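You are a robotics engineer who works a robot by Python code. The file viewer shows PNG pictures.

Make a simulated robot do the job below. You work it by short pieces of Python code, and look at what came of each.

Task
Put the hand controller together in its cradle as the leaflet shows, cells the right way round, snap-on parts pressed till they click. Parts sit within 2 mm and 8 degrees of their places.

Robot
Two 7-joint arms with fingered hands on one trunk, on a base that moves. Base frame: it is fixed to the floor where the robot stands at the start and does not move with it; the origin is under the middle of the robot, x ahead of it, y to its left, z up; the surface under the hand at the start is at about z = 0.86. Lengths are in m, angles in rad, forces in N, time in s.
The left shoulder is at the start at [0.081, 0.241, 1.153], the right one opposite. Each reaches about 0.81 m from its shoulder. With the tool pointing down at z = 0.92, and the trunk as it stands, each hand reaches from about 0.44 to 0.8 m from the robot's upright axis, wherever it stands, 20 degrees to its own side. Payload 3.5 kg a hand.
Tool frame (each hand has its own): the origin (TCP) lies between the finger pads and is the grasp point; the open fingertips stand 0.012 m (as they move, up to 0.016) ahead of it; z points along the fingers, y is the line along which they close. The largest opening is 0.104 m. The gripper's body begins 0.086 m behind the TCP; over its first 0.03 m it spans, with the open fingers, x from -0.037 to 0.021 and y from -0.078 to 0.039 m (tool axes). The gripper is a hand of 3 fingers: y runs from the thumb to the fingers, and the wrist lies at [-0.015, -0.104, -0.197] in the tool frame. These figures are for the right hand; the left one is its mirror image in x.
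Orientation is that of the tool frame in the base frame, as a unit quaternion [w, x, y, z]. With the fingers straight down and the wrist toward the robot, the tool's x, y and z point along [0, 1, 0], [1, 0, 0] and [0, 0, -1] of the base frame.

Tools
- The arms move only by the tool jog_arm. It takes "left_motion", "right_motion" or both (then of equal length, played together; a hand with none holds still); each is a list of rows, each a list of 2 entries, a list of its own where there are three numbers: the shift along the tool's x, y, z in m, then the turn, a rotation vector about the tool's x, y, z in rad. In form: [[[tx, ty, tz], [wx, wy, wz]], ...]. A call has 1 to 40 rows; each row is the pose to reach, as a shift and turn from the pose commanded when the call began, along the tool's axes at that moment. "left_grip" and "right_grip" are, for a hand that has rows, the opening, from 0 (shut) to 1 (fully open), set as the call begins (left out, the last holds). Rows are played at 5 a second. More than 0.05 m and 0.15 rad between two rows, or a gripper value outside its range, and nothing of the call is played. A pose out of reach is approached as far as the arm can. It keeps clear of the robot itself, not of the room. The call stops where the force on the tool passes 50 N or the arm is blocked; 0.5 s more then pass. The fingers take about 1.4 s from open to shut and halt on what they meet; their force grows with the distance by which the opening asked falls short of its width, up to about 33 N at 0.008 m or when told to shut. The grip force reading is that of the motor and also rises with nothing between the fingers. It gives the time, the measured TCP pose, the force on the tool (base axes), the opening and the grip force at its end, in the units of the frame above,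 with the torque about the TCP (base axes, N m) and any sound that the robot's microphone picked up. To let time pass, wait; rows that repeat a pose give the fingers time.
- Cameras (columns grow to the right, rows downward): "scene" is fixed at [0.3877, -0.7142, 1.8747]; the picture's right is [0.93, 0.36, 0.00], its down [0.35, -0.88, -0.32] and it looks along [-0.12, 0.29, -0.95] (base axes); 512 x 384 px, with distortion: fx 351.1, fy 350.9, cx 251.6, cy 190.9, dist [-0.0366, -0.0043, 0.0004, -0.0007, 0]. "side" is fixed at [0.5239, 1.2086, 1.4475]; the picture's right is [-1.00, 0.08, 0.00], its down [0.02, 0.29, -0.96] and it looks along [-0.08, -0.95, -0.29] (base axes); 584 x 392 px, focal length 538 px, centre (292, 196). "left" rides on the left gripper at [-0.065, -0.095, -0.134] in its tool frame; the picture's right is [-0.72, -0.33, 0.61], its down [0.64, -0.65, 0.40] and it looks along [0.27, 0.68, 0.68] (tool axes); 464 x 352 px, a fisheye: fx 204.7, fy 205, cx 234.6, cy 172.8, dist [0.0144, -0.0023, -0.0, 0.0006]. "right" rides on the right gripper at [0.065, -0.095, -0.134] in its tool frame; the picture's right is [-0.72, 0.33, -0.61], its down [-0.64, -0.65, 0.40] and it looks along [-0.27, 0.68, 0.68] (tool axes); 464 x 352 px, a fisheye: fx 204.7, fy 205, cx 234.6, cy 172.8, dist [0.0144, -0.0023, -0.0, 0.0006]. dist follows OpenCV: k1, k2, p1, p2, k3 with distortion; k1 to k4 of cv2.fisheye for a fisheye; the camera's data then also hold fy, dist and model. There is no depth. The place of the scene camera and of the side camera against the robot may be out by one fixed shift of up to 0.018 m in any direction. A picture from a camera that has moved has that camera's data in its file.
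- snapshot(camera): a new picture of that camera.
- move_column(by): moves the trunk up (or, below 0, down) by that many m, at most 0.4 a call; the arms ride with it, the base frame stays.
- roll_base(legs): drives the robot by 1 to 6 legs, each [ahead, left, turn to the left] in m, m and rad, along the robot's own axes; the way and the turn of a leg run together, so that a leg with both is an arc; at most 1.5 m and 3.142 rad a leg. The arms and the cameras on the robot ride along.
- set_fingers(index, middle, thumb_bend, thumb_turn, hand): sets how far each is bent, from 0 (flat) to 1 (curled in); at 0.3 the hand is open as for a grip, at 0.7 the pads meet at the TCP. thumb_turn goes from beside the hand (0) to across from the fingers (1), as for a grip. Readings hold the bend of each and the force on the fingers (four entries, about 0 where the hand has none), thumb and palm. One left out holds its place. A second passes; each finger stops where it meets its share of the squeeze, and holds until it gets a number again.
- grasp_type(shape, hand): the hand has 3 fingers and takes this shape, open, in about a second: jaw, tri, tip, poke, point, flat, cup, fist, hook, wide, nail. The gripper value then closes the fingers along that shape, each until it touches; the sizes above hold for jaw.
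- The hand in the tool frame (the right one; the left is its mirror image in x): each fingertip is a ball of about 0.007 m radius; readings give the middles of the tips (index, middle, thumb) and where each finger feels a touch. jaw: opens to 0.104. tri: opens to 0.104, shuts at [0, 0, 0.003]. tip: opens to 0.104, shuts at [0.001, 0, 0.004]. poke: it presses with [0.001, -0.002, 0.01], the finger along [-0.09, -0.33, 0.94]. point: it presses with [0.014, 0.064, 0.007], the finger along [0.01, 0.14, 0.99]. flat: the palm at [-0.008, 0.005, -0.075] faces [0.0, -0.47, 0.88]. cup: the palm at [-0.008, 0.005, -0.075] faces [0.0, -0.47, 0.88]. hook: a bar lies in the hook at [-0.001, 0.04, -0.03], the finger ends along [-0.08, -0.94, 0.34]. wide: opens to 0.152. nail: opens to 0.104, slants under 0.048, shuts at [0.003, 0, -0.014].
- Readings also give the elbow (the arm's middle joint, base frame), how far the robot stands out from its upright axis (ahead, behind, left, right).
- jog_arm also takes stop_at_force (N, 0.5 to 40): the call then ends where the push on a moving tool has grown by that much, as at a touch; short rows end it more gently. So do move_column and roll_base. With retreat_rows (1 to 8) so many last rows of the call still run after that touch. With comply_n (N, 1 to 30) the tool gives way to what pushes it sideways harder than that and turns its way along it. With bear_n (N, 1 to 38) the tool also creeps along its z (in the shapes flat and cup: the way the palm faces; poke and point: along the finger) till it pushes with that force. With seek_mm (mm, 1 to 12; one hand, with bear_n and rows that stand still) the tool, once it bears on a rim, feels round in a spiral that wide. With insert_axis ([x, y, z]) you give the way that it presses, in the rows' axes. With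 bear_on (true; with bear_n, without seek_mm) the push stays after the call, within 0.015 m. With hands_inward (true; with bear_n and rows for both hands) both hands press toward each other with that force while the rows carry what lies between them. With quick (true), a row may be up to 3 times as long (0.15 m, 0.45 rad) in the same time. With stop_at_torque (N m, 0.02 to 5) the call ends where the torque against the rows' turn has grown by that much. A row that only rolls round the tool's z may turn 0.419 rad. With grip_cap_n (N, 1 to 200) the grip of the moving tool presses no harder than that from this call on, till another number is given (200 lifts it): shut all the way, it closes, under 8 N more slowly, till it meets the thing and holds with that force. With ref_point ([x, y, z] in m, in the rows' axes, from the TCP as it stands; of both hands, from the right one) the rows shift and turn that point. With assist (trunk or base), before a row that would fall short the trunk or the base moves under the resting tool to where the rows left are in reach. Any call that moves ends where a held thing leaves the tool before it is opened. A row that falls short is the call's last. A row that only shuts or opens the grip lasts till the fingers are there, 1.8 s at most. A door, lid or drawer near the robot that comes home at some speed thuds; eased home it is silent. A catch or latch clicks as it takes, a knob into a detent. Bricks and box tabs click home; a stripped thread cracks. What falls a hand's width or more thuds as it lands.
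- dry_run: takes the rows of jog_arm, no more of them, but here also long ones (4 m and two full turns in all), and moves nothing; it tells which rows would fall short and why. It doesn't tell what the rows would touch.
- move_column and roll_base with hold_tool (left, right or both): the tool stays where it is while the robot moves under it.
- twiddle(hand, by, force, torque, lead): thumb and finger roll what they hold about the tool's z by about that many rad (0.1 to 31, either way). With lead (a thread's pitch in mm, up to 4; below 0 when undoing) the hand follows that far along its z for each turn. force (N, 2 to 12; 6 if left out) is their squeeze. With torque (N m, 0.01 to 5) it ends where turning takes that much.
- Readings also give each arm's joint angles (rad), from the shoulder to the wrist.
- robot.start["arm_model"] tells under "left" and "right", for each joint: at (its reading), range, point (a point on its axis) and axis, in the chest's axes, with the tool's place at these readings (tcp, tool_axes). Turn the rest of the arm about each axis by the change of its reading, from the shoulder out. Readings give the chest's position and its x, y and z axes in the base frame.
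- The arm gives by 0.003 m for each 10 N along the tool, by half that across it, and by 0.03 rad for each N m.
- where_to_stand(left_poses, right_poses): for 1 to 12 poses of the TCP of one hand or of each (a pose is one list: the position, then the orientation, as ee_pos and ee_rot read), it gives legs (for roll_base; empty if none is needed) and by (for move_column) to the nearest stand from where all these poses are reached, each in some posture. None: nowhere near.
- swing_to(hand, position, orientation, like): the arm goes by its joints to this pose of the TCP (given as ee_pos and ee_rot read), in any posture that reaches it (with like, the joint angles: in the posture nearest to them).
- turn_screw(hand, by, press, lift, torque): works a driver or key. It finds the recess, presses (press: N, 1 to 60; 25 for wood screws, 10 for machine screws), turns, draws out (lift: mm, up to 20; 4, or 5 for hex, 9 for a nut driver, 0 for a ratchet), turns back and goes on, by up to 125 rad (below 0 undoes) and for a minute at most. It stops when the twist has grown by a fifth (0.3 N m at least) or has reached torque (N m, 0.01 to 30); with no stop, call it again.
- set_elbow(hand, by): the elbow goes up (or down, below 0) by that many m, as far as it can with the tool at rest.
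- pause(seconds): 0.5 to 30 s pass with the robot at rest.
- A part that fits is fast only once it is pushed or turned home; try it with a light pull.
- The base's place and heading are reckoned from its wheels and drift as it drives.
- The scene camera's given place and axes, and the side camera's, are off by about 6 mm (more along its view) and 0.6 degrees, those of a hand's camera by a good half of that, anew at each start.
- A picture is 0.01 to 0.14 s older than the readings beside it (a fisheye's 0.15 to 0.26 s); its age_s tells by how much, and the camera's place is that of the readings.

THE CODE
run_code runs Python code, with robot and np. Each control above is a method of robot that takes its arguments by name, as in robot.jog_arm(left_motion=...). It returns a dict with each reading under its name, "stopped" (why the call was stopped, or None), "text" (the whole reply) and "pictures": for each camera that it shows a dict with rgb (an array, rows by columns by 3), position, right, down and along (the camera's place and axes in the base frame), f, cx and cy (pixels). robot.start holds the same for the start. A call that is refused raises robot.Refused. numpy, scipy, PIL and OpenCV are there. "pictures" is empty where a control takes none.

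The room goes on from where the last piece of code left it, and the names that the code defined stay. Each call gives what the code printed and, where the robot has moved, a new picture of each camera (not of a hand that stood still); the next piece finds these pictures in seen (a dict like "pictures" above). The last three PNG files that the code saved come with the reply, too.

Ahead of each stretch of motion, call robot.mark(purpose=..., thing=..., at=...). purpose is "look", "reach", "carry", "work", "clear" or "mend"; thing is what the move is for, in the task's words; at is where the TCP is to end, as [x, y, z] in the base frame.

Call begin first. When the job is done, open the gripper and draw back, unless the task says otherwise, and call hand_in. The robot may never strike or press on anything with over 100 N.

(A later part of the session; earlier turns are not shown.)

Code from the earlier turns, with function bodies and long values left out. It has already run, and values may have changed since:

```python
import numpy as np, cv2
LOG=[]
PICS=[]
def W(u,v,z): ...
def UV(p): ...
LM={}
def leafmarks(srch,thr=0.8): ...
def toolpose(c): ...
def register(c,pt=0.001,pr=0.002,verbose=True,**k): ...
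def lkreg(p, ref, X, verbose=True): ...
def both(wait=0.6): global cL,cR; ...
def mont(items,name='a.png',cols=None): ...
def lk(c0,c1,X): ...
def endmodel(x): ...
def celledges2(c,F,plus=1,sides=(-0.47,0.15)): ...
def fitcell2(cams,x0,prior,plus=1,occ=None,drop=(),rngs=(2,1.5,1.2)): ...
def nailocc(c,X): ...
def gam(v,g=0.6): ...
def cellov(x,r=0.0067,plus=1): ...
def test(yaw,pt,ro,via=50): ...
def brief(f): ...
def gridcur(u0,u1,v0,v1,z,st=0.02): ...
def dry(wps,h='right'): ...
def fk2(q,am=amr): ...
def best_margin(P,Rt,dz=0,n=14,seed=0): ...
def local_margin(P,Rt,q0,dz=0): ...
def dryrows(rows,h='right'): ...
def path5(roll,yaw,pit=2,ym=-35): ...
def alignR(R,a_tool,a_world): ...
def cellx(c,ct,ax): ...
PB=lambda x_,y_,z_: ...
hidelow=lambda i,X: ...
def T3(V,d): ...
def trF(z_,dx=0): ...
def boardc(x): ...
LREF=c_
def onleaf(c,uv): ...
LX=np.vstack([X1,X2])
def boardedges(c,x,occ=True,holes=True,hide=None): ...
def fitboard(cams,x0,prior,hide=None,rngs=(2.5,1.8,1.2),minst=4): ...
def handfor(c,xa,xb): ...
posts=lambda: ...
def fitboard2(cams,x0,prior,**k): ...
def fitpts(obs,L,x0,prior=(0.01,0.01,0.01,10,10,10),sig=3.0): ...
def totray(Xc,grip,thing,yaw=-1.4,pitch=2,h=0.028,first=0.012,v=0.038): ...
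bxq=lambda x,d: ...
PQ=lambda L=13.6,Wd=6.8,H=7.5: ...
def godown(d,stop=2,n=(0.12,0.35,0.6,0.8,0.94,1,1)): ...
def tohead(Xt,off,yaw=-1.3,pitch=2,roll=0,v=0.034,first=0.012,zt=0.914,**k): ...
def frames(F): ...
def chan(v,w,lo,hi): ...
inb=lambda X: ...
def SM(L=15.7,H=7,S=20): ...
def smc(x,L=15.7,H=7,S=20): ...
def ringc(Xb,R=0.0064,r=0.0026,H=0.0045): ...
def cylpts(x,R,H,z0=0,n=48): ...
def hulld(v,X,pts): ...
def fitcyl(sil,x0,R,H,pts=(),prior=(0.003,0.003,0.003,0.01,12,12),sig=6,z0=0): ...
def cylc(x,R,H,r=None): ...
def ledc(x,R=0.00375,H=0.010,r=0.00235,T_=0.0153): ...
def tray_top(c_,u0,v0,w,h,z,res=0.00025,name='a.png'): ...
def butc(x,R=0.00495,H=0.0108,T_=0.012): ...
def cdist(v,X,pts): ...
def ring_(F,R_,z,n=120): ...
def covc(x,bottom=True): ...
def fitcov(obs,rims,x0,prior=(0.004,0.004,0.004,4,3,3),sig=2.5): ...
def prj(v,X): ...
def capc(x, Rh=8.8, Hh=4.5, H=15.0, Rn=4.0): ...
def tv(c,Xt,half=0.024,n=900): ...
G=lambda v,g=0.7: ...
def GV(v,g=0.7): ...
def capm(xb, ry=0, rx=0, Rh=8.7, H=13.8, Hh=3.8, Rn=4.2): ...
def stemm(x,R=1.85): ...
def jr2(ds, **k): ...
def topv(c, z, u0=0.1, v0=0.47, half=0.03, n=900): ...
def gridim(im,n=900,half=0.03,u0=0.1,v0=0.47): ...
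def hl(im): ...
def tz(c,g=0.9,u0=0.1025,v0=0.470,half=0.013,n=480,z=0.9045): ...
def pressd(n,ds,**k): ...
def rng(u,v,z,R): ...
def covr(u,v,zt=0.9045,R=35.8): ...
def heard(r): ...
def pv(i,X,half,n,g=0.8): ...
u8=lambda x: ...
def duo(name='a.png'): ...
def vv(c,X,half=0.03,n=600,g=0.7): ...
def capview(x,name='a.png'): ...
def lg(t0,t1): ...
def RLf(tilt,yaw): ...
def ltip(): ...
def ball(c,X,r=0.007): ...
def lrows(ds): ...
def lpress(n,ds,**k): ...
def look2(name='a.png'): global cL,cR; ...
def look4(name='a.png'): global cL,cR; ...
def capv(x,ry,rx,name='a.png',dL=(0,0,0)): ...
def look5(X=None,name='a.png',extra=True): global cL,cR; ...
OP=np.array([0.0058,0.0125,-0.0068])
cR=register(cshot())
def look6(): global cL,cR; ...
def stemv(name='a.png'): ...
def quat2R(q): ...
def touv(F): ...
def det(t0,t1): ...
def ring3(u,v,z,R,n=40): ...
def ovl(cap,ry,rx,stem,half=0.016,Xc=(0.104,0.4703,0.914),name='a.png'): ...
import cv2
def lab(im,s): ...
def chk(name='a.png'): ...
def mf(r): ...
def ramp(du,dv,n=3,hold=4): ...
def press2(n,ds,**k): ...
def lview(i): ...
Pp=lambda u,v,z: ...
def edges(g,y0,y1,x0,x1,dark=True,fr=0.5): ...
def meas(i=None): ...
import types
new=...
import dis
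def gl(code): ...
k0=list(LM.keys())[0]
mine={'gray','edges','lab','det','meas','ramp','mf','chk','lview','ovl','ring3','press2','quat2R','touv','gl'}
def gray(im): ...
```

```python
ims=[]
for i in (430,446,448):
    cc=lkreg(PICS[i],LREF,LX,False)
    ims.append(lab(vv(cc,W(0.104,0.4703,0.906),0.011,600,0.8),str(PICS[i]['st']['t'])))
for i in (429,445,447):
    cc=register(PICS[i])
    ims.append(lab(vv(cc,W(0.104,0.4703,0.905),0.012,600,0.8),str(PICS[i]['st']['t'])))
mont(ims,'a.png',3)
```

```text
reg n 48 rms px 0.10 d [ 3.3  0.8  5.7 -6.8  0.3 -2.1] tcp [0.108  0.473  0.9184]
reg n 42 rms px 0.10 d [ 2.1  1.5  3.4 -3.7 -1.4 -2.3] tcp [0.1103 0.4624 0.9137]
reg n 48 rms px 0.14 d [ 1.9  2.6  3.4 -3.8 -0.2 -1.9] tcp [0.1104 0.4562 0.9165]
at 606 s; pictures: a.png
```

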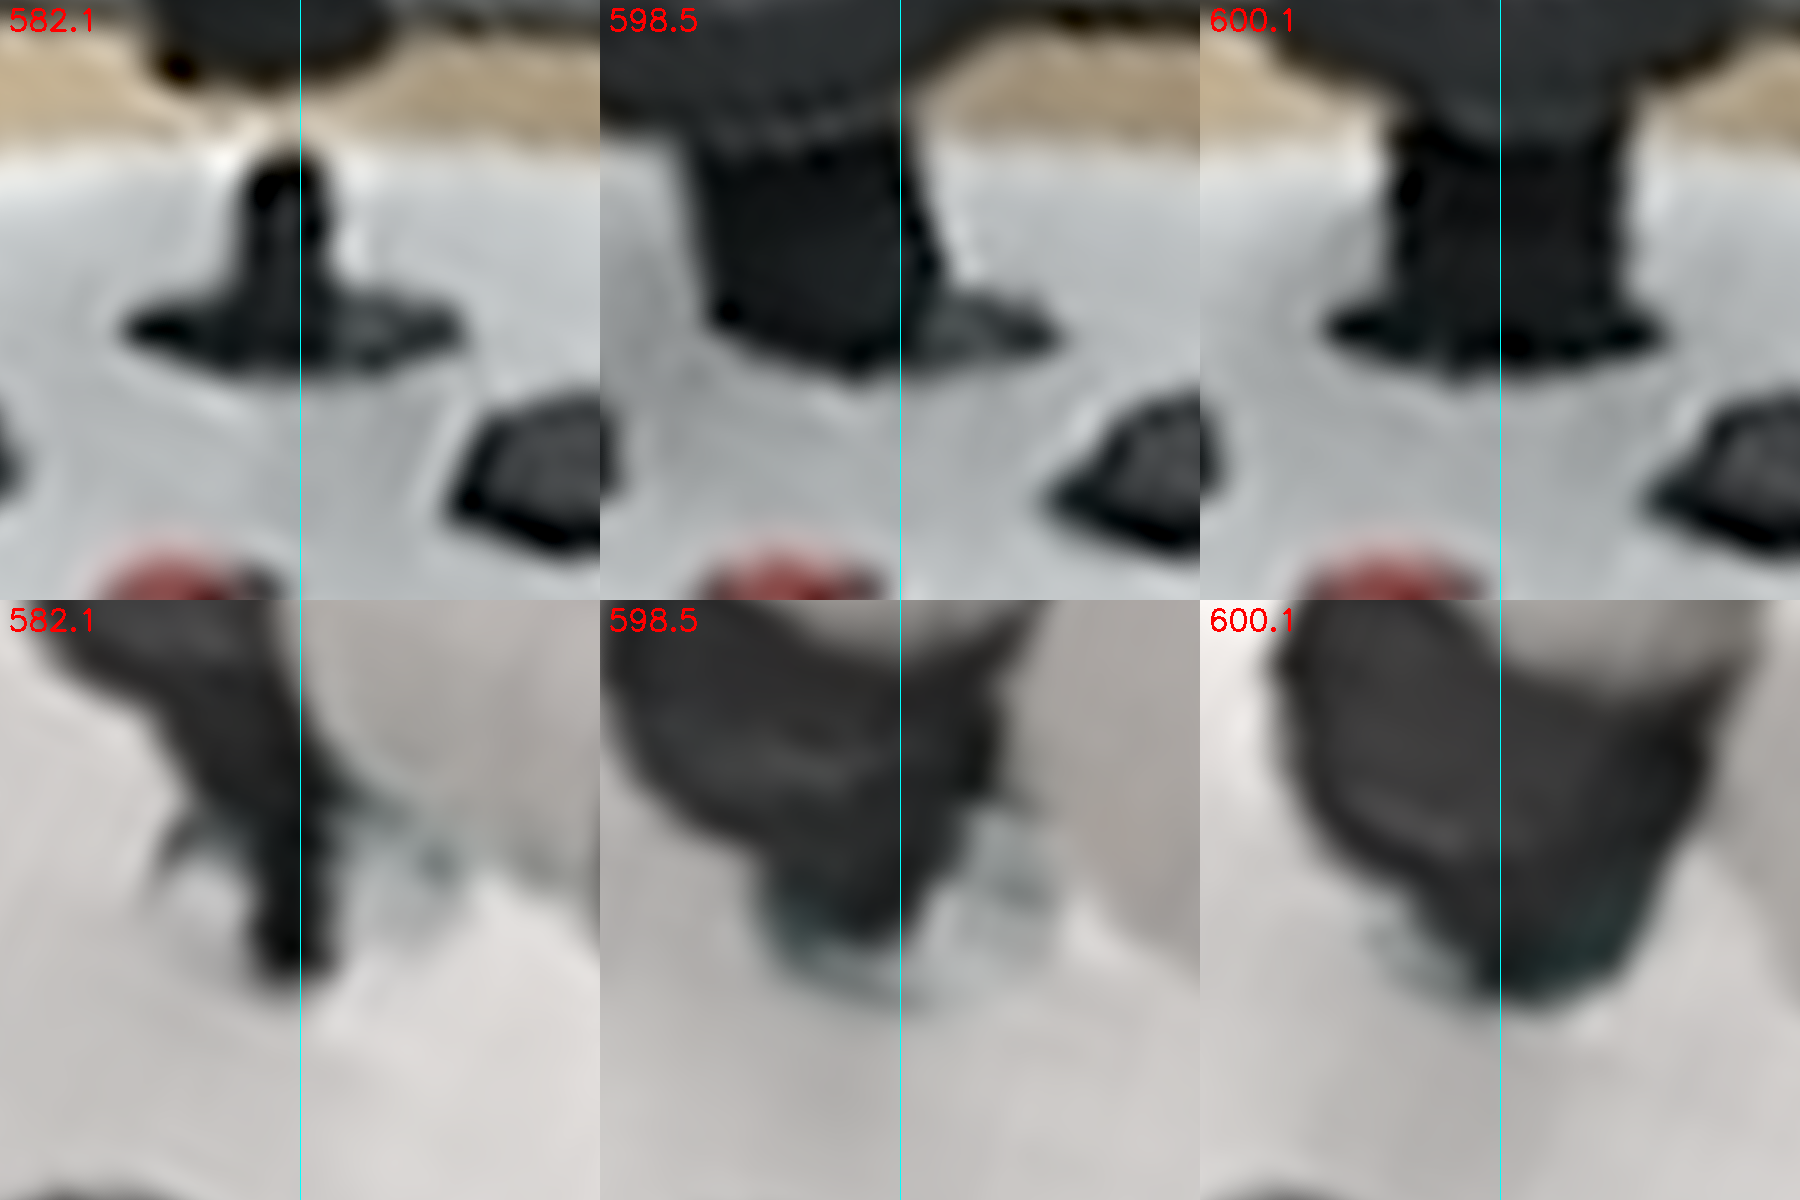

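```python
robot.mark(purpose='mend',thing='stick module',at=[float(a) for a in W(0.110,0.462,0.9148)])
fr_=[0.1,0.28,0.5,0.72,0.9,1,1,1]
r=press2(2.5,[(-0.0002*a,0.0046*a,0.0026*a,-5*a) for a in fr_]); print(heard(r), mf(r), r['right_touch'][0])
both(0.5); p_,R_=toolpose(cR); print('   OP',np.round(UV(p_+R_@OP),4)); meas()
ovl([0.1044,0.4732,0.9056],0,11,None,half=0.02,Xc=(0.104,0.4703,0.916))
```

```text
t 608.2 uvz [0.1105 0.4622 0.9156] ang [ -1.5  -0.3 -11.2] F [0.4 0.6 2.3] open 0.0053 ff 2.5 0.0 0.0 
[] [-0.02 -0.03  3.1 ] [0.0062, 0.0133, -0.0061]
reg n 43 rms px 0.12 d [-0.9  0.7 -0.  -1.2 -0.   0.3] tcp [0.1105 0.4621 0.9147]
   reg ang [ -1.28  -0.4  -11.15] cam [0.1106 0.4632 0.9154]
   OP [0.105  0.4758 0.9189]
   v: board -0.29  neck-board 2.47  head-board 4.96 (w 12.8)
at 608 s; pictures: scene, right, side, a.png
```

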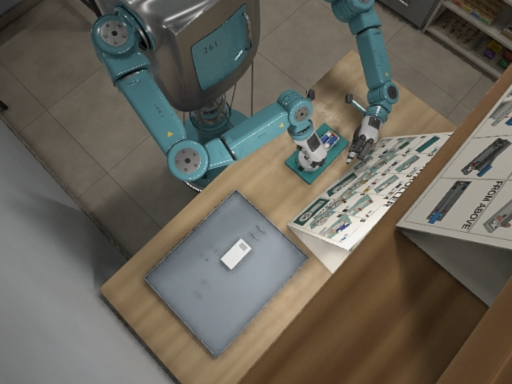

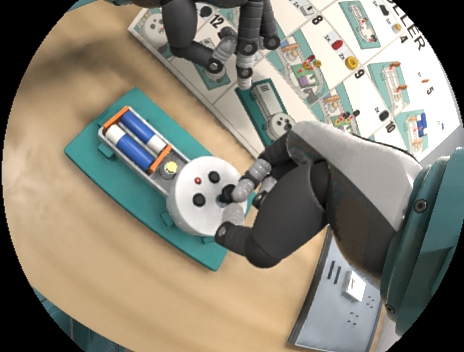

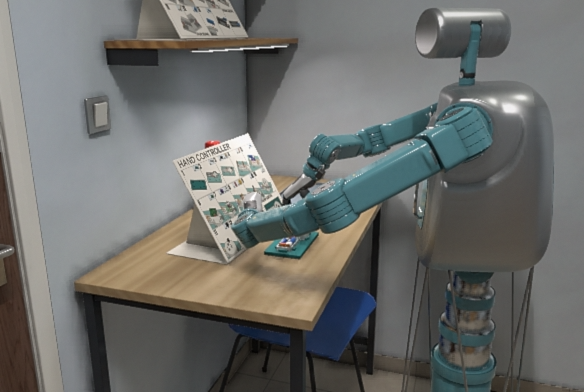

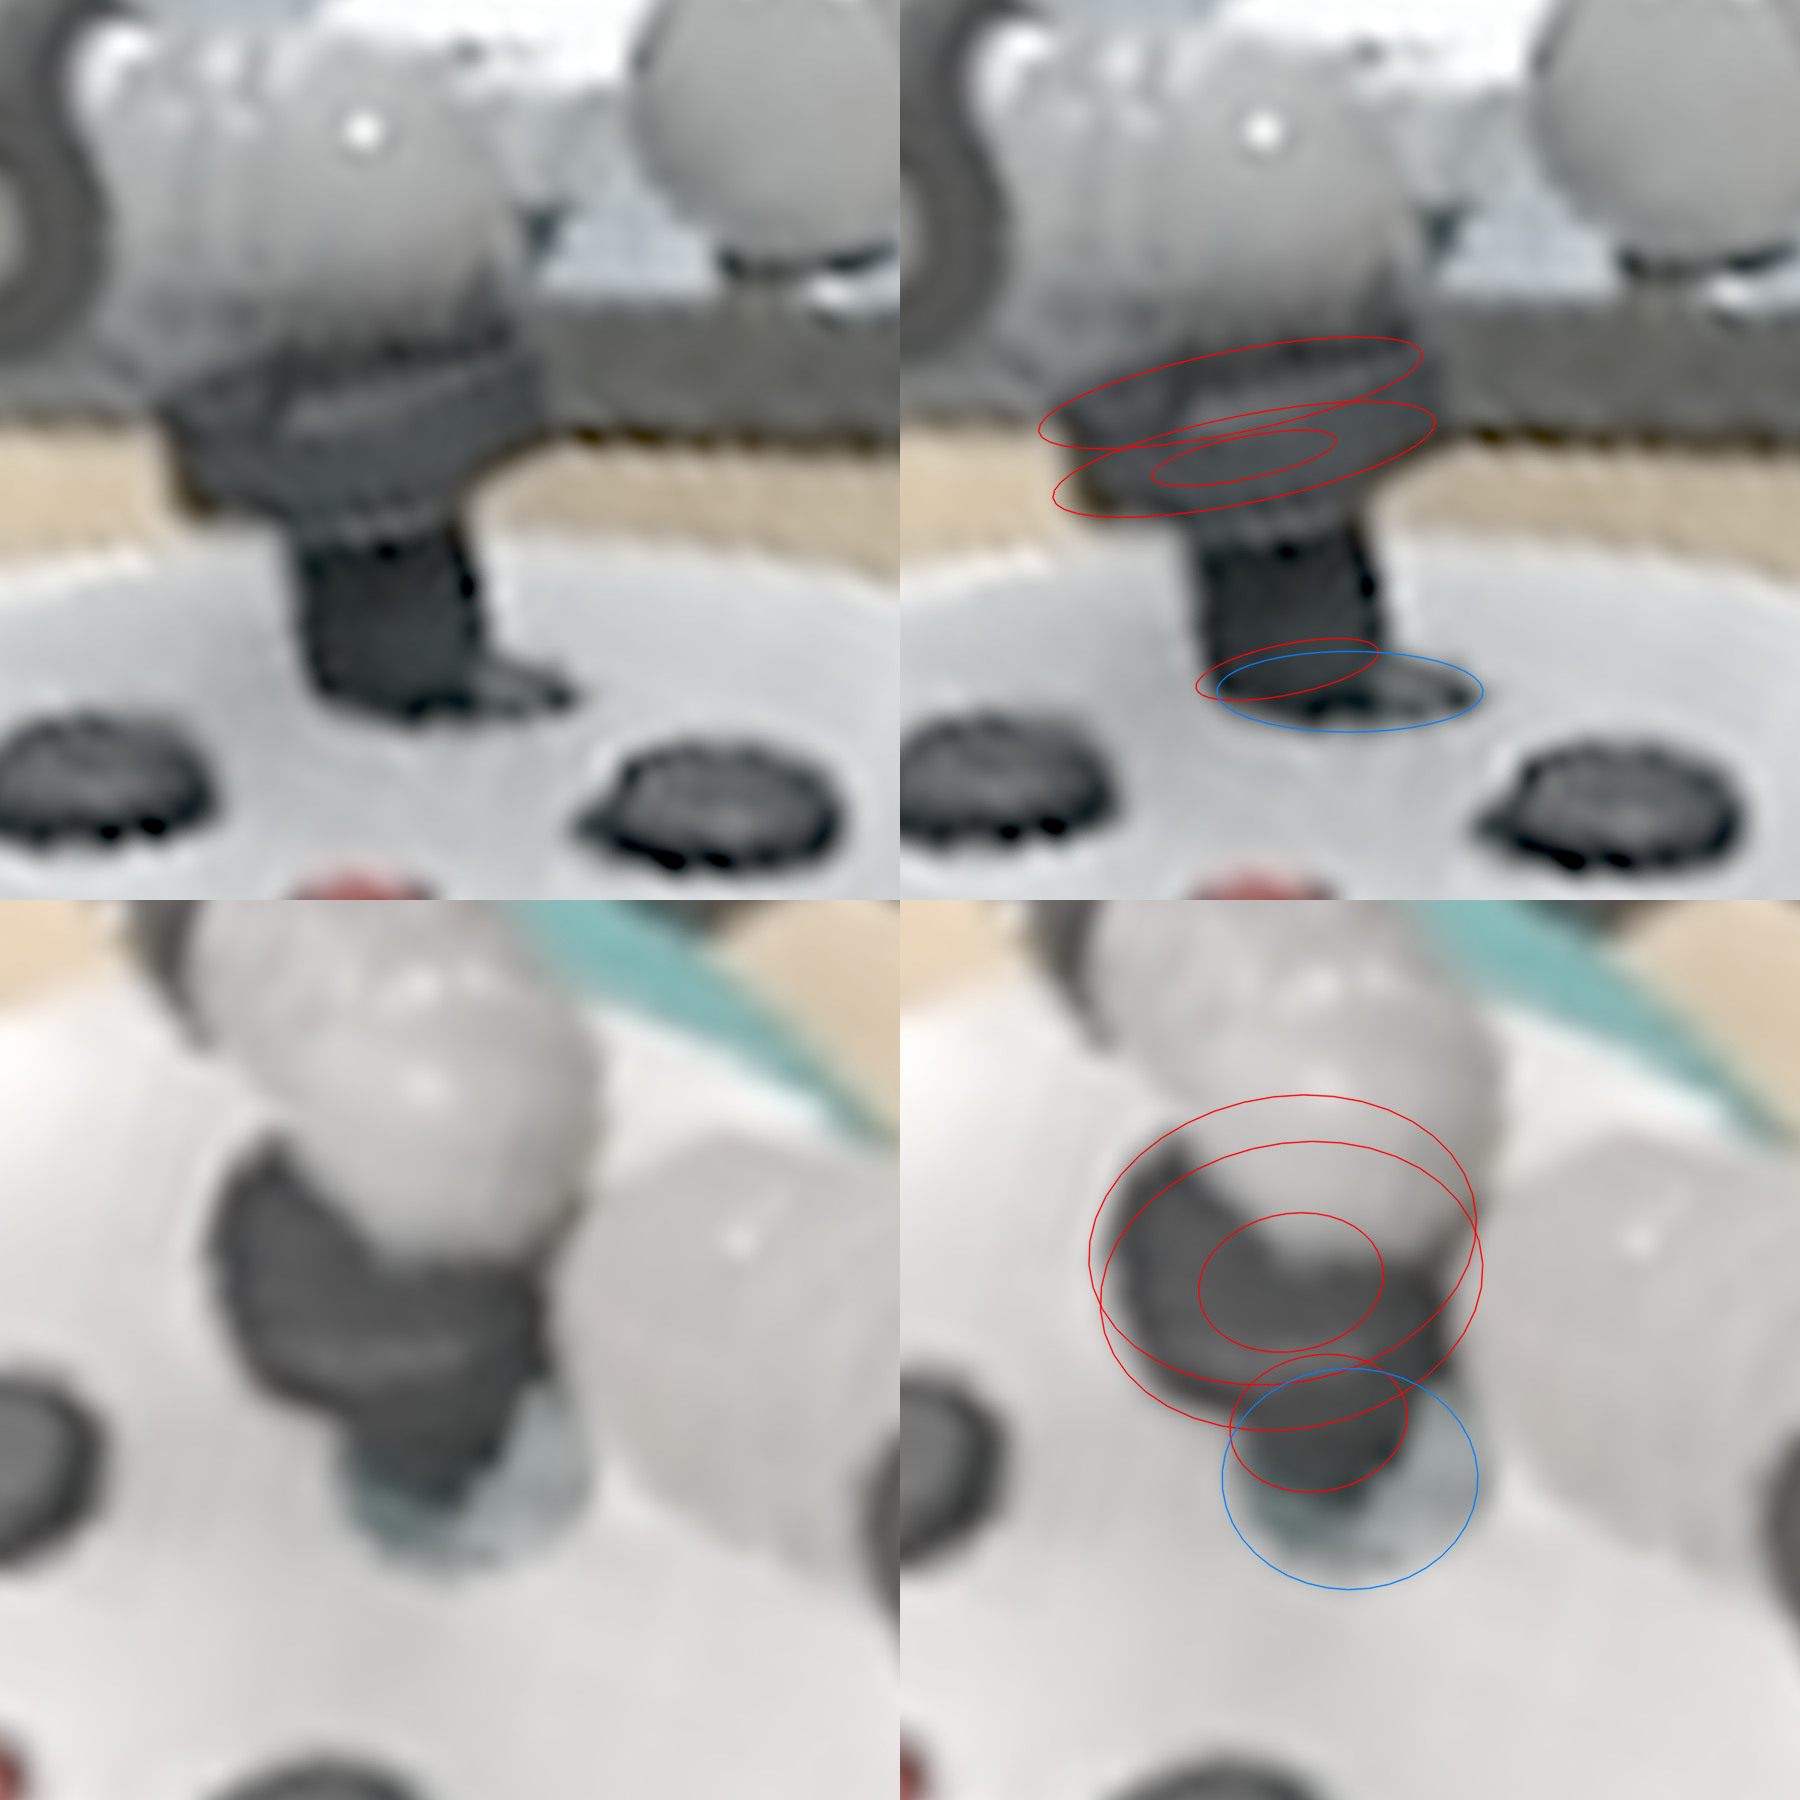

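```python
robot.mark(purpose='work',thing='stick module',at=[float(a) for a in W(0.110,0.4566,0.9125)])
rows_=[(0,0.0007,0.0002,-0.5),(0,0.0014,0.0004,-1),(0,0.0014,0.0004,-1)]+[(-0.0004*a,0.0014-0.0069*a,0.0004-0.0027*a,-1+6*a) for a in (0.1,0.26,0.42,0.56,0.68,0.79,0.88,0.95,1,1,1)]
r=press2(4,rows_); print(heard(r), mf(r), r['right_touch'][0])
chk(); meas()
```

```text
t 611.2 uvz [0.1094 0.4569 0.9145] ang [-1.6 -0.4 -6.2] F [-0.3  1.2  4.1] open 0.0057 ff 4.0 0.0 0.0 
[] [-0.02  0.81  4.4 ] [0.0061, 0.0146, -0.0063]
reg n 48 rms px 0.13 d [-0.7  0.7  0.1 -1.2 -0.4  1.1] tcp [0.1096 0.4575 0.913 ]
   reg ang [-1.4 -0.4 -6.2] cam [0.1095 0.4584 0.9138]
   OP [0.1041 0.4708 0.9184]
   v: board -0.30  neck-board -0.71  head-board -0.94 (w 18.0)
at 611 s; pictures: scene, right, side, a.png
```

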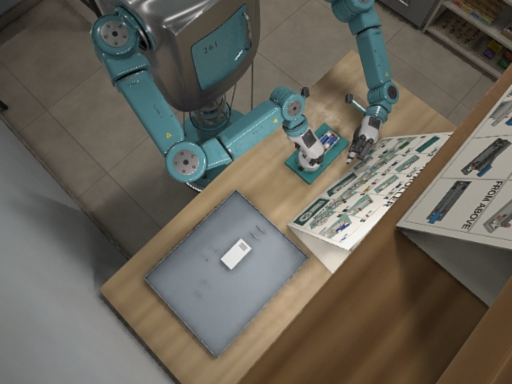

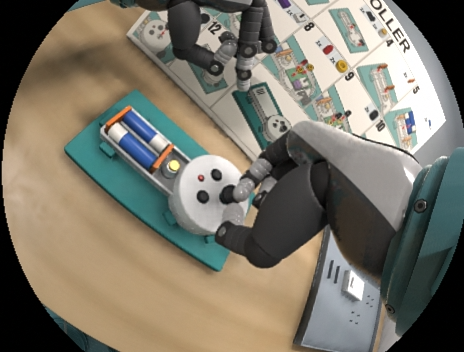

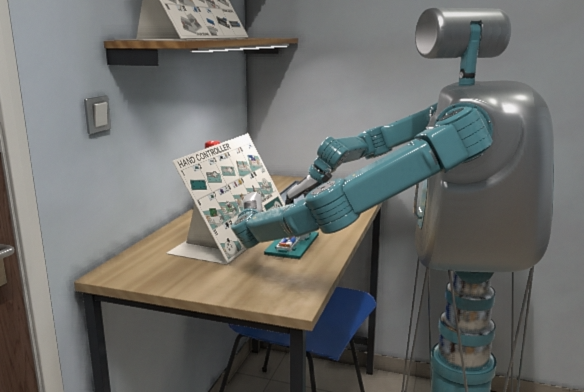

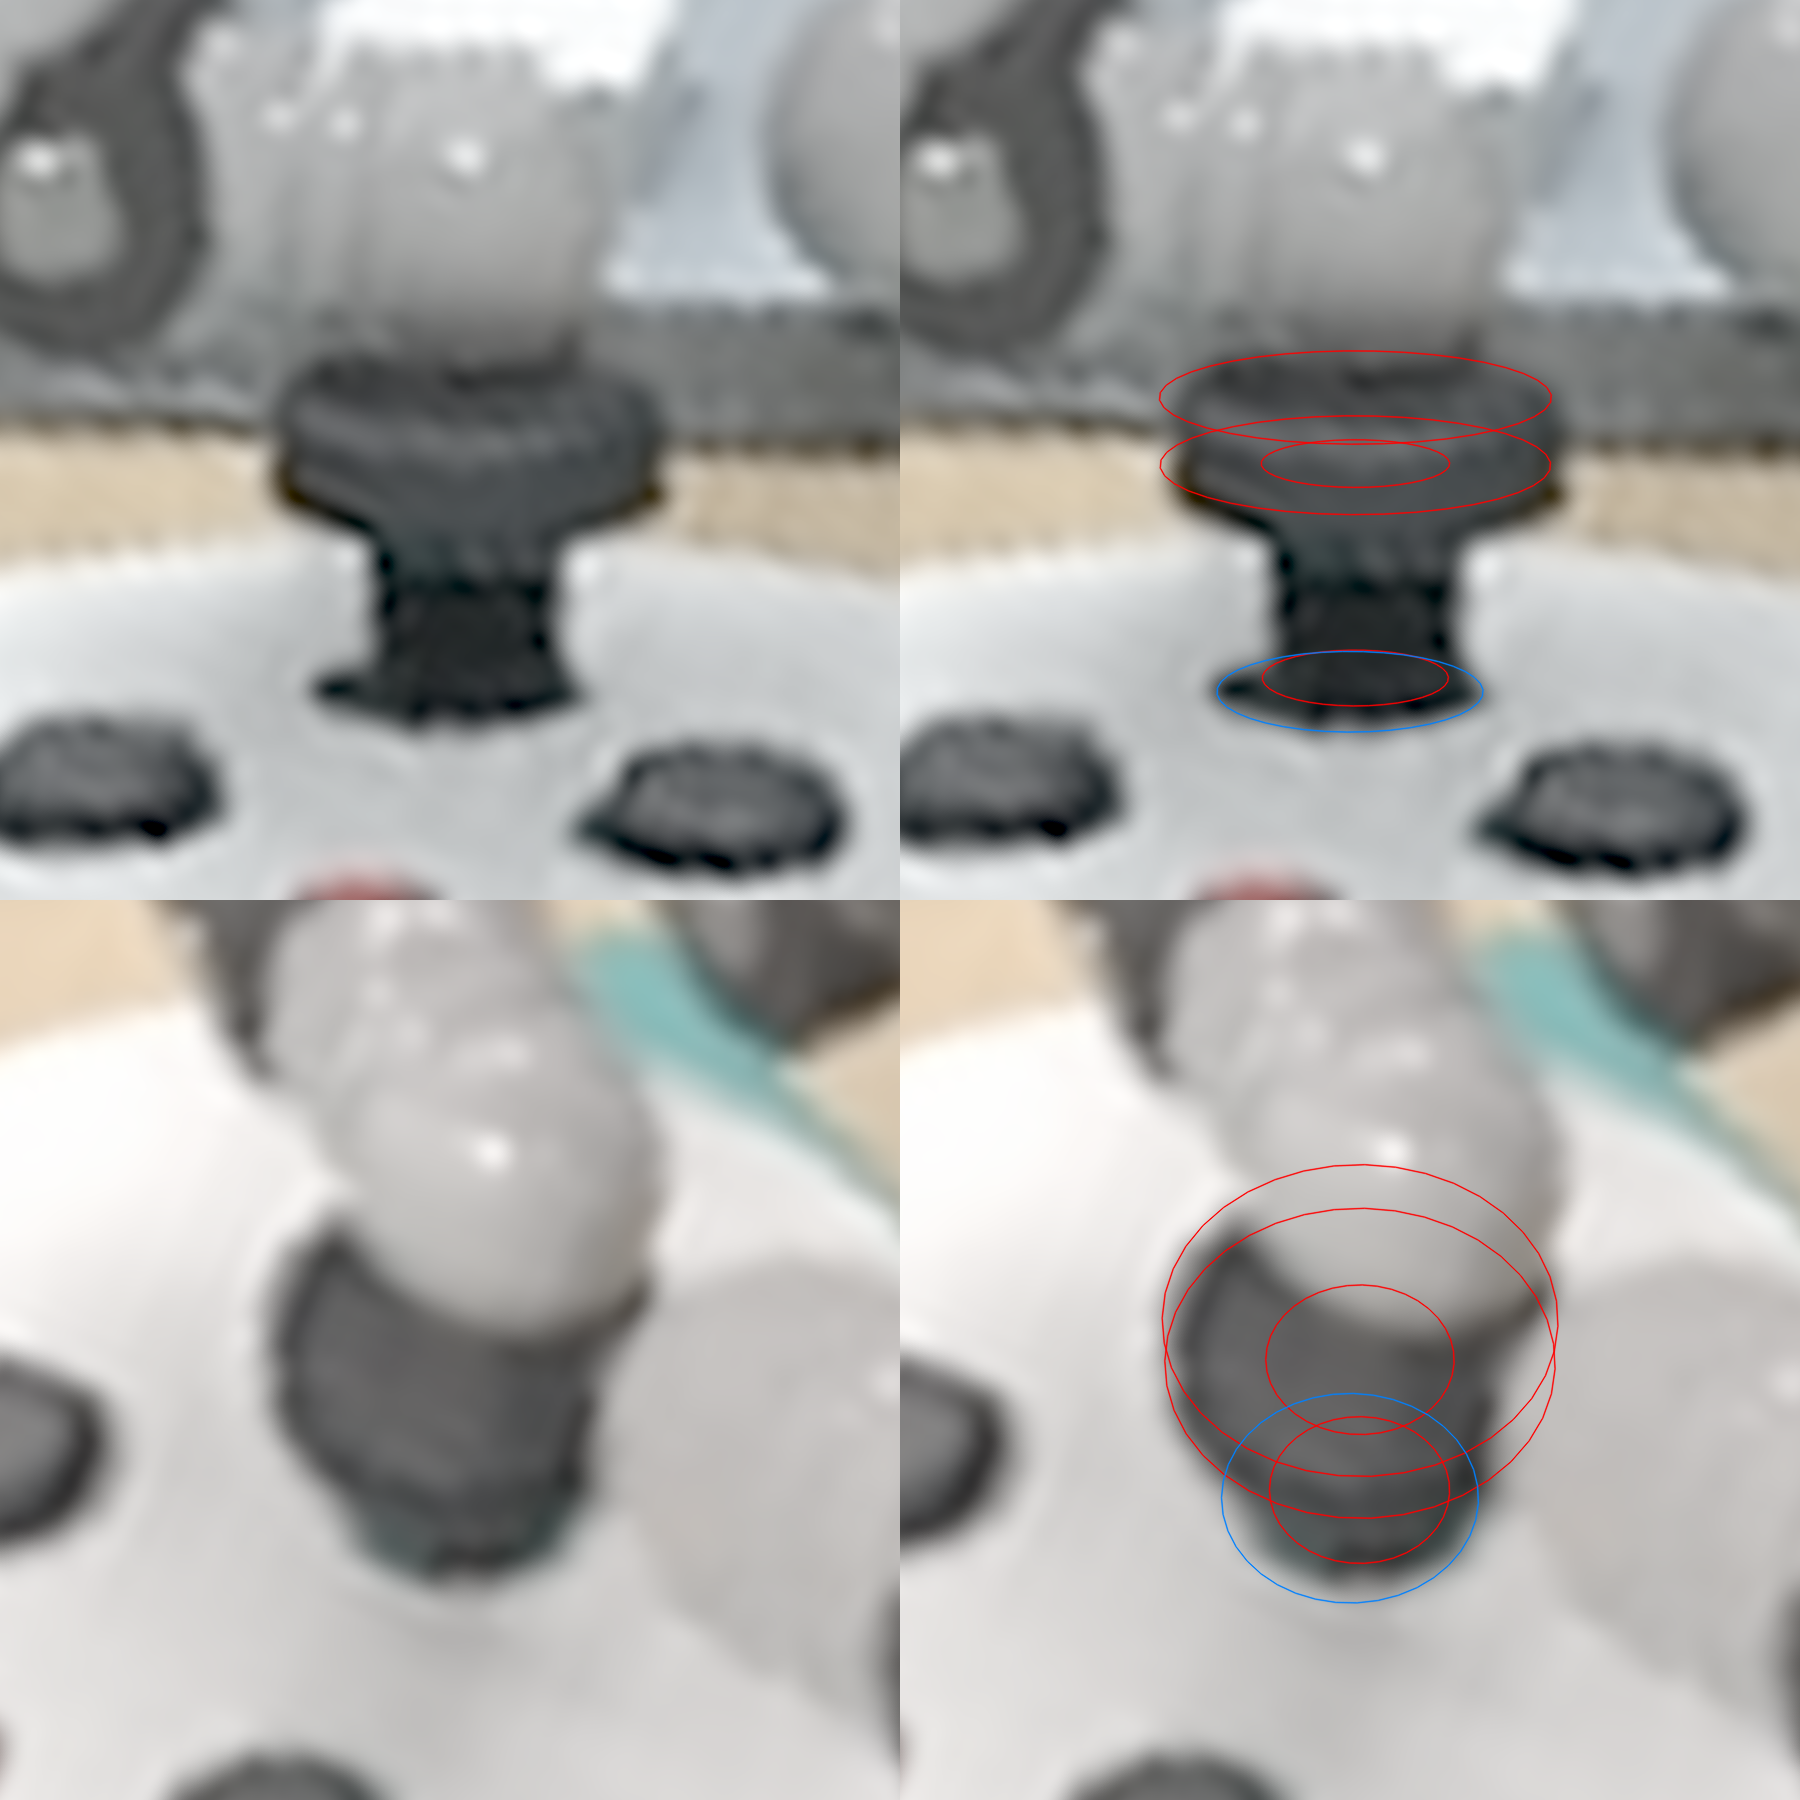

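```python
def lg2(t0,t1):
    for r in LOG:
        if t0<=r['t']<=t1 and 'right_ee_pos' in r:
            m=r.get('right_mean force'); print(r['t'],np.round(UV(np.array(r['right_ee_pos'])),4),'F',np.round(touv(r['right_wrist_force']),1),'mF',None if m is None else np.round(touv(m),1),r.get('right_shape'),r['right_opening'],r['right_finger forces'][0],r['right_finger forces'][4],r.get('heard',''))
for a,b in [(41,47),(184,222),(272,279),(412,419),(526,537),(566,583)]:
    lg2(a,b); print()
```

```text
41.7 [0.0535 0.4688 0.8969] F [-0.4  0.1 -0.3] mF [ 0.1  0.2 -0.1] tip 0.0065 7.4 7.1 
42.4 [0.0505 0.4705 0.8966] F [ 0.9  0.1 -0.2] mF None tip 0.0065 7.4 7.3 
43.4 [0.0495 0.4705 0.892 ] F [ 0.7 -0.1  0.2] mF [-0.3 -0.   0. ] tip 0.0065 7.6 7.3 
45.0 [0.0499 0.4702 0.8912] F [-0.9  0.3  3.4] mF [ 0.2 -0.4  2.9] tip 0.0065 9.2 8.4 snap
45.9 [0.0494 0.4693 0.8905] F [-1.4  2.4  0.5] mF [-1.1  0.9  1.2] tip 0.0065 8.7 6.6 
46.8 [0.0509 0.4692 0.8929] F [-1.5  1.2 -0.5] mF [-1.1  0.2 -0.7] tip 0.0065 7.7 7.0 

184.6 [-0.0173  0.4732  0.8873] F [-1.6 -0.1  1.5] mF None nail 0.0045 0.0 1.8 
186.3 [-0.015   0.4736  0.8899] F [-4.3  0.2  2.8] mF [-3.8  0.2  1.8] nail 0.0051 0.0 4.8 
187.7 [-0.0172  0.4724  0.8873] F [-4.2  0.1  2.6] mF None nail 0.0046 0.1 5.2 
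189.7 [-0.0185  0.4737  0.8849] F [0.2 0.7 4.6] mF [0.2 0.7 3.9] nail 0.0051 0.0 5.2 snap
191.6 [0.006  0.4735 0.8931] F [-1.  -0.6  0.4] mF [ 0.3 -0.1 -0.2] nail 0.0051 0.1 0.0 pop
193.5 [-0.016   0.4715  0.8859] F [ 0.3  0.  -0.7] mF [-0.2 -0.3  0.3] nail 0.0343 0.1 0.1 
194.8 [-0.0156  0.4725  0.8759] F [0.  1.  0.8] mF None nail 0.0345 0.0 1.1 
195.8 [-0.0154  0.4728  0.8755] F [-0.1 -0.1  0.2] mF [ 0.1 -0.   1. ] nail 0.0274 3.4 3.4 
196.9 [-0.0164  0.4726  0.8789] F [ 1.  -0.4  0.2] mF None nail 0.0254 4.7 4.6 
199.2 [-0.0159  0.4732  0.879 ] F [ 0.1 -0.2 -0.3] mF None nail 0.0254 4.7 4.7 
201.2 [-0.0159  0.4739  0.8902] F [ 0.5  0.6 -0.2] mF None nail 0.0345 0.0 0.0 
203.3 [-0.0159  0.474   0.8902] F [-0.  -0.2 -0.3] mF [ 0.2  0.1 -0. ] nail 0.0042 0.0 0.1 
204.2 [-0.0145  0.4734  0.8865] F [ 0.8 -0.4  0. ] mF None nail 0.0042 0.1 0.0 
206.4 [-0.0163  0.4731  0.8843] F [-0.6 -0.9  8.1] mF [ 0.2 -0.6  6. ] nail 0.0054 2.2 5.4 snap
207.6 [-0.0153  0.4727  0.8871] F [0.2 1.6 1.5] mF None nail 0.0054 0.0 1.3 
208.8 [-0.015   0.4736  0.8873] F [-0.   0.5  0.4] mF [-0.1  0.3  0.3] nail 0.0384 0.0 0.1 
210.0 [-0.0175  0.4735  0.8771] F [-0.1  0.2 -1. ] mF None nail 0.0365 0.0 0.2 
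211.3 [-0.0178  0.4732  0.8773] F [ 0.1 -0.1  0.1] mF [ 0.  -0.1  0.4] nail 0.025 4.6 5.2 
212.6 [-0.0171  0.4724  0.8791] F [-1.   0.3 -1. ] mF None nail 0.0245 4.8 4.6 
213.3 [-0.0162  0.4731  0.8777] F [-0.5  0.1 -0.1] mF None nail 0.0245 4.8 4.9 
215.0 [-0.0151  0.4725  0.8899] F [-1.1  0.2 -0.2] mF None nail 0.0347 0.0 0.0 
217.1 [0.0437 0.472  0.8904] F [-0.4  0.6  1.1] mF [-0.3  0.1  0.1] nail 0.0053 0.0 0.0 
217.8 [0.042  0.4714 0.8876] F [-0.2  0.7  0. ] mF None nail 0.0049 0.1 0.1 
219.8 [0.0427 0.4725 0.8854] F [ 1.  -0.3  7.9] mF [-0.1 -0.4  5.8] nail 0.0043 1.8 6.0 snap
220.9 [0.043  0.4719 0.8874] F [-0.5 -0.3  0.1] mF None nail 0.0054 0.1 0.1 

272.8 [0.1071 0.4559 0.8966] F [-0.  -0.2  0.3] mF None nail 0.0134 0.0 0.0 
274.1 [0.1089 0.4705 0.8957] F [-0.1  0.2 -0.2] mF None nail 0.0134 0.1 0.1 
276.3 [0.1075 0.471  0.8932] F [ 0.1 -2.   5.5] mF [ 0.2 -0.8  5.6] nail 0.0137 0.0 7.0 snap

412.6 [0.0921 0.4683 0.908 ] F [-0.   0.1 -0.7] mF [-0.1  0.1 -0.2] jaw 0.0658 5.8 9.1 
414.1 [0.091  0.4682 0.9023] F [0.  0.2 0.5] mF None jaw 0.0659 5.5 9.1 
415.9 [0.0921 0.4695 0.9   ] F [ 1.6 -1.5 10. ] mF [ 1.5 -1.3  8.2] jaw 0.0658 5.1 9.9 snap
417.2 [0.0915 0.4706 0.9006] F [ 0.4 -0.5  1.7] mF [ 1.8 -1.2  2.5] jaw 0.0661 5.3 9.4 
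418.1 [0.0929 0.4693 0.9004] F [ 0.4 -0.2 -1.1] mF [ 0.2 -0.3 -1. ] jaw 0.0662 5.6 9.0 

528.1 [0.1096 0.4671 0.9124] F [0.5 1.7 1.7] mF [-0.2  1.8  1.5] nail 0.0068 3.3 1.2 
530.3 [0.1116 0.4659 0.9077] F [ 0.8 -0.7  0.2] mF [ 0.1 -0.1  0. ] nail 0.0268 0.1 0.0 
532.4 [0.1097 0.4675 0.9088] F [ 0.6 -2.1  1.3] mF [ 0.5 -1.7  1.2] nail 0.0125 3.8 5.7 
534.0 [0.1072 0.4701 0.9079] F [-0.3 -0.9  1.5] mF [ 0.6 -1.8  1.9] nail 0.0117 4.3 6.4 snap
536.6 [0.1067 0.4669 0.9219] F [-0.5  0.2  0.6] mF [0.1 0.  0.2] nail 0.0243 0.0 0.0 

566.2 [0.1069 0.4744 0.9143] F [ 1.1 -0.6 -0.8] mF [ 0.2 -0.6 -0.2] nail 0.0102 3.9 4.2 pop
568.0 [0.1064 0.4717 0.9132] F [ 0.4  0.7 -0.2] mF [ 0.1 -0.1  0.1] nail 0.0107 3.2 3.1 
569.9 [0.1065 0.4711 0.9119] F [0.8 0.5 1.6] mF [ 0.7 -0.   1.4] nail 0.0113 4.3 4.0 
572.3 [0.1129 0.4711 0.91  ] F [-0.6  0.1  1.4] mF [-0.2 -0.2  1. ] nail 0.0113 4.4 4.1 
574.0 [0.1161 0.4712 0.9122] F [-1.6 -1.8  1.3] mF [-1.5 -1.   1.7] nail 0.011 4.5 6.0 
576.2 [0.1074 0.4706 0.9111] F [0.  0.2 1.6] mF [0.4 0.6 1.4] nail 0.0108 4.7 4.1 
577.5 [0.1078 0.4714 0.9108] F [-0.  -0.2  2.3] mF None nail 0.0108 4.7 4.5 
579.8 [0.108  0.4713 0.9104] F [ 1.2 -0.2  1.2] mF [ 1.1 -0.2  1.5] nail 0.0105 4.7 5.0 snap
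582.1 [0.1086 0.4707 0.9208] F [-1.  -0.8  0. ] mF [-0.   0.  -0.2] nail 0.0105 4.5 4.2
at 611 s; pictures: none, as the robot has not moved
```

```python
sel2=[(i,PICS[i]['cam'],PICS[i]['st']['t']) for i in range(len(PICS)) if isinstance(PICS[i].get('st'),dict) and 276<PICS[i]['st'].get('t',0)<330]
print(sel2)
ims=[]
for i,cam,t in sel2:
    if cam=='right' and (t<283 or 296<t<310):
        try:
            cc=register(PICS[i])
        except Exception as e: cc=PICS[i]
        ims.append(lab(vv(cc,W(0.103,0.469,0.894),0.026,600,0.7),'R %d %.1f'%(i,t)))
    if cam=='left' and (t<283 or 296<t<310):
        ims.append(lab(vv(PICS[i],W(0.103,0.469,0.894),0.026,600,0.7),'L %d %.1f'%(i,t)))
print(len(ims)); mont(ims[:9],'a.png',3)
if len(ims)>9: mont(ims[9:18],'b.png',3)
```

```text
[(184, 'right', 276.3), (185, 'left', 276.3), (186, 'right', 281.7), (187, 'left', 281.7), (188, 'right', 286.4), (189, 'right', 288.0), (190, 'right', 289.5), (191, 'right', 291.3), (192, 'right', 296.7), (193, 'left', 296.7), (194, 'right', 298.1), (195, 'left', 298.1), (196, 'right', 299.1), (197, 'left', 299.1), (198, 'right', 300.9), (199, 'left', 300.9), (200, 'right', 306.8), (201, 'right', 308.4), (202, 'right', 310.8), (203, 'right', 312.3), (204, 'right', 316.3), (205, 'left', 316.3), (206, 'right', 317.1), (207, 'left', 317.1), (208, 'right', 318.4), (209, 'left', 318.4), (210, 'right', 320.6), (211, 'left', 320.6), (212, 'right', 325.0), (213, 'right', 326.6)]
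reg n 51 rms px 0.11 d [ 2.4  2.   3.2 -5.2 -0.3 -3.5] tcp [0.1073 0.4722 0.8923]
reg n 52 rms px 0.10 d [ 1.5  1.3  3.6 -7.1  0.1 -3.4] tcp [0.1079 0.4721 0.8957]
reg n 50 rms px 0.10 d [ 3.3  0.5  3.7 -7.9  0.5 -3.4] tcp [0.1052 0.4748 0.9028]
reg n 48 rms px 0.07 d [ 1.9  2.7  2.9 -7.1  0.3 -4.4] tcp [0.1069 0.4735 0.896 ]
reg n 51 rms px 0.09 d [ 3.4  1.6  3.4 -8.4  1.  -4. ] tcp [0.1071 0.475  0.8949]
reg n 48 rms px 0.06 d [ 1.9  1.   4.1 -5.4  0.4 -4.6] tcp [0.1069 0.4748 0.8911]
no marks
no marks
14
at 611 s; pictures: a.png, b.png
```

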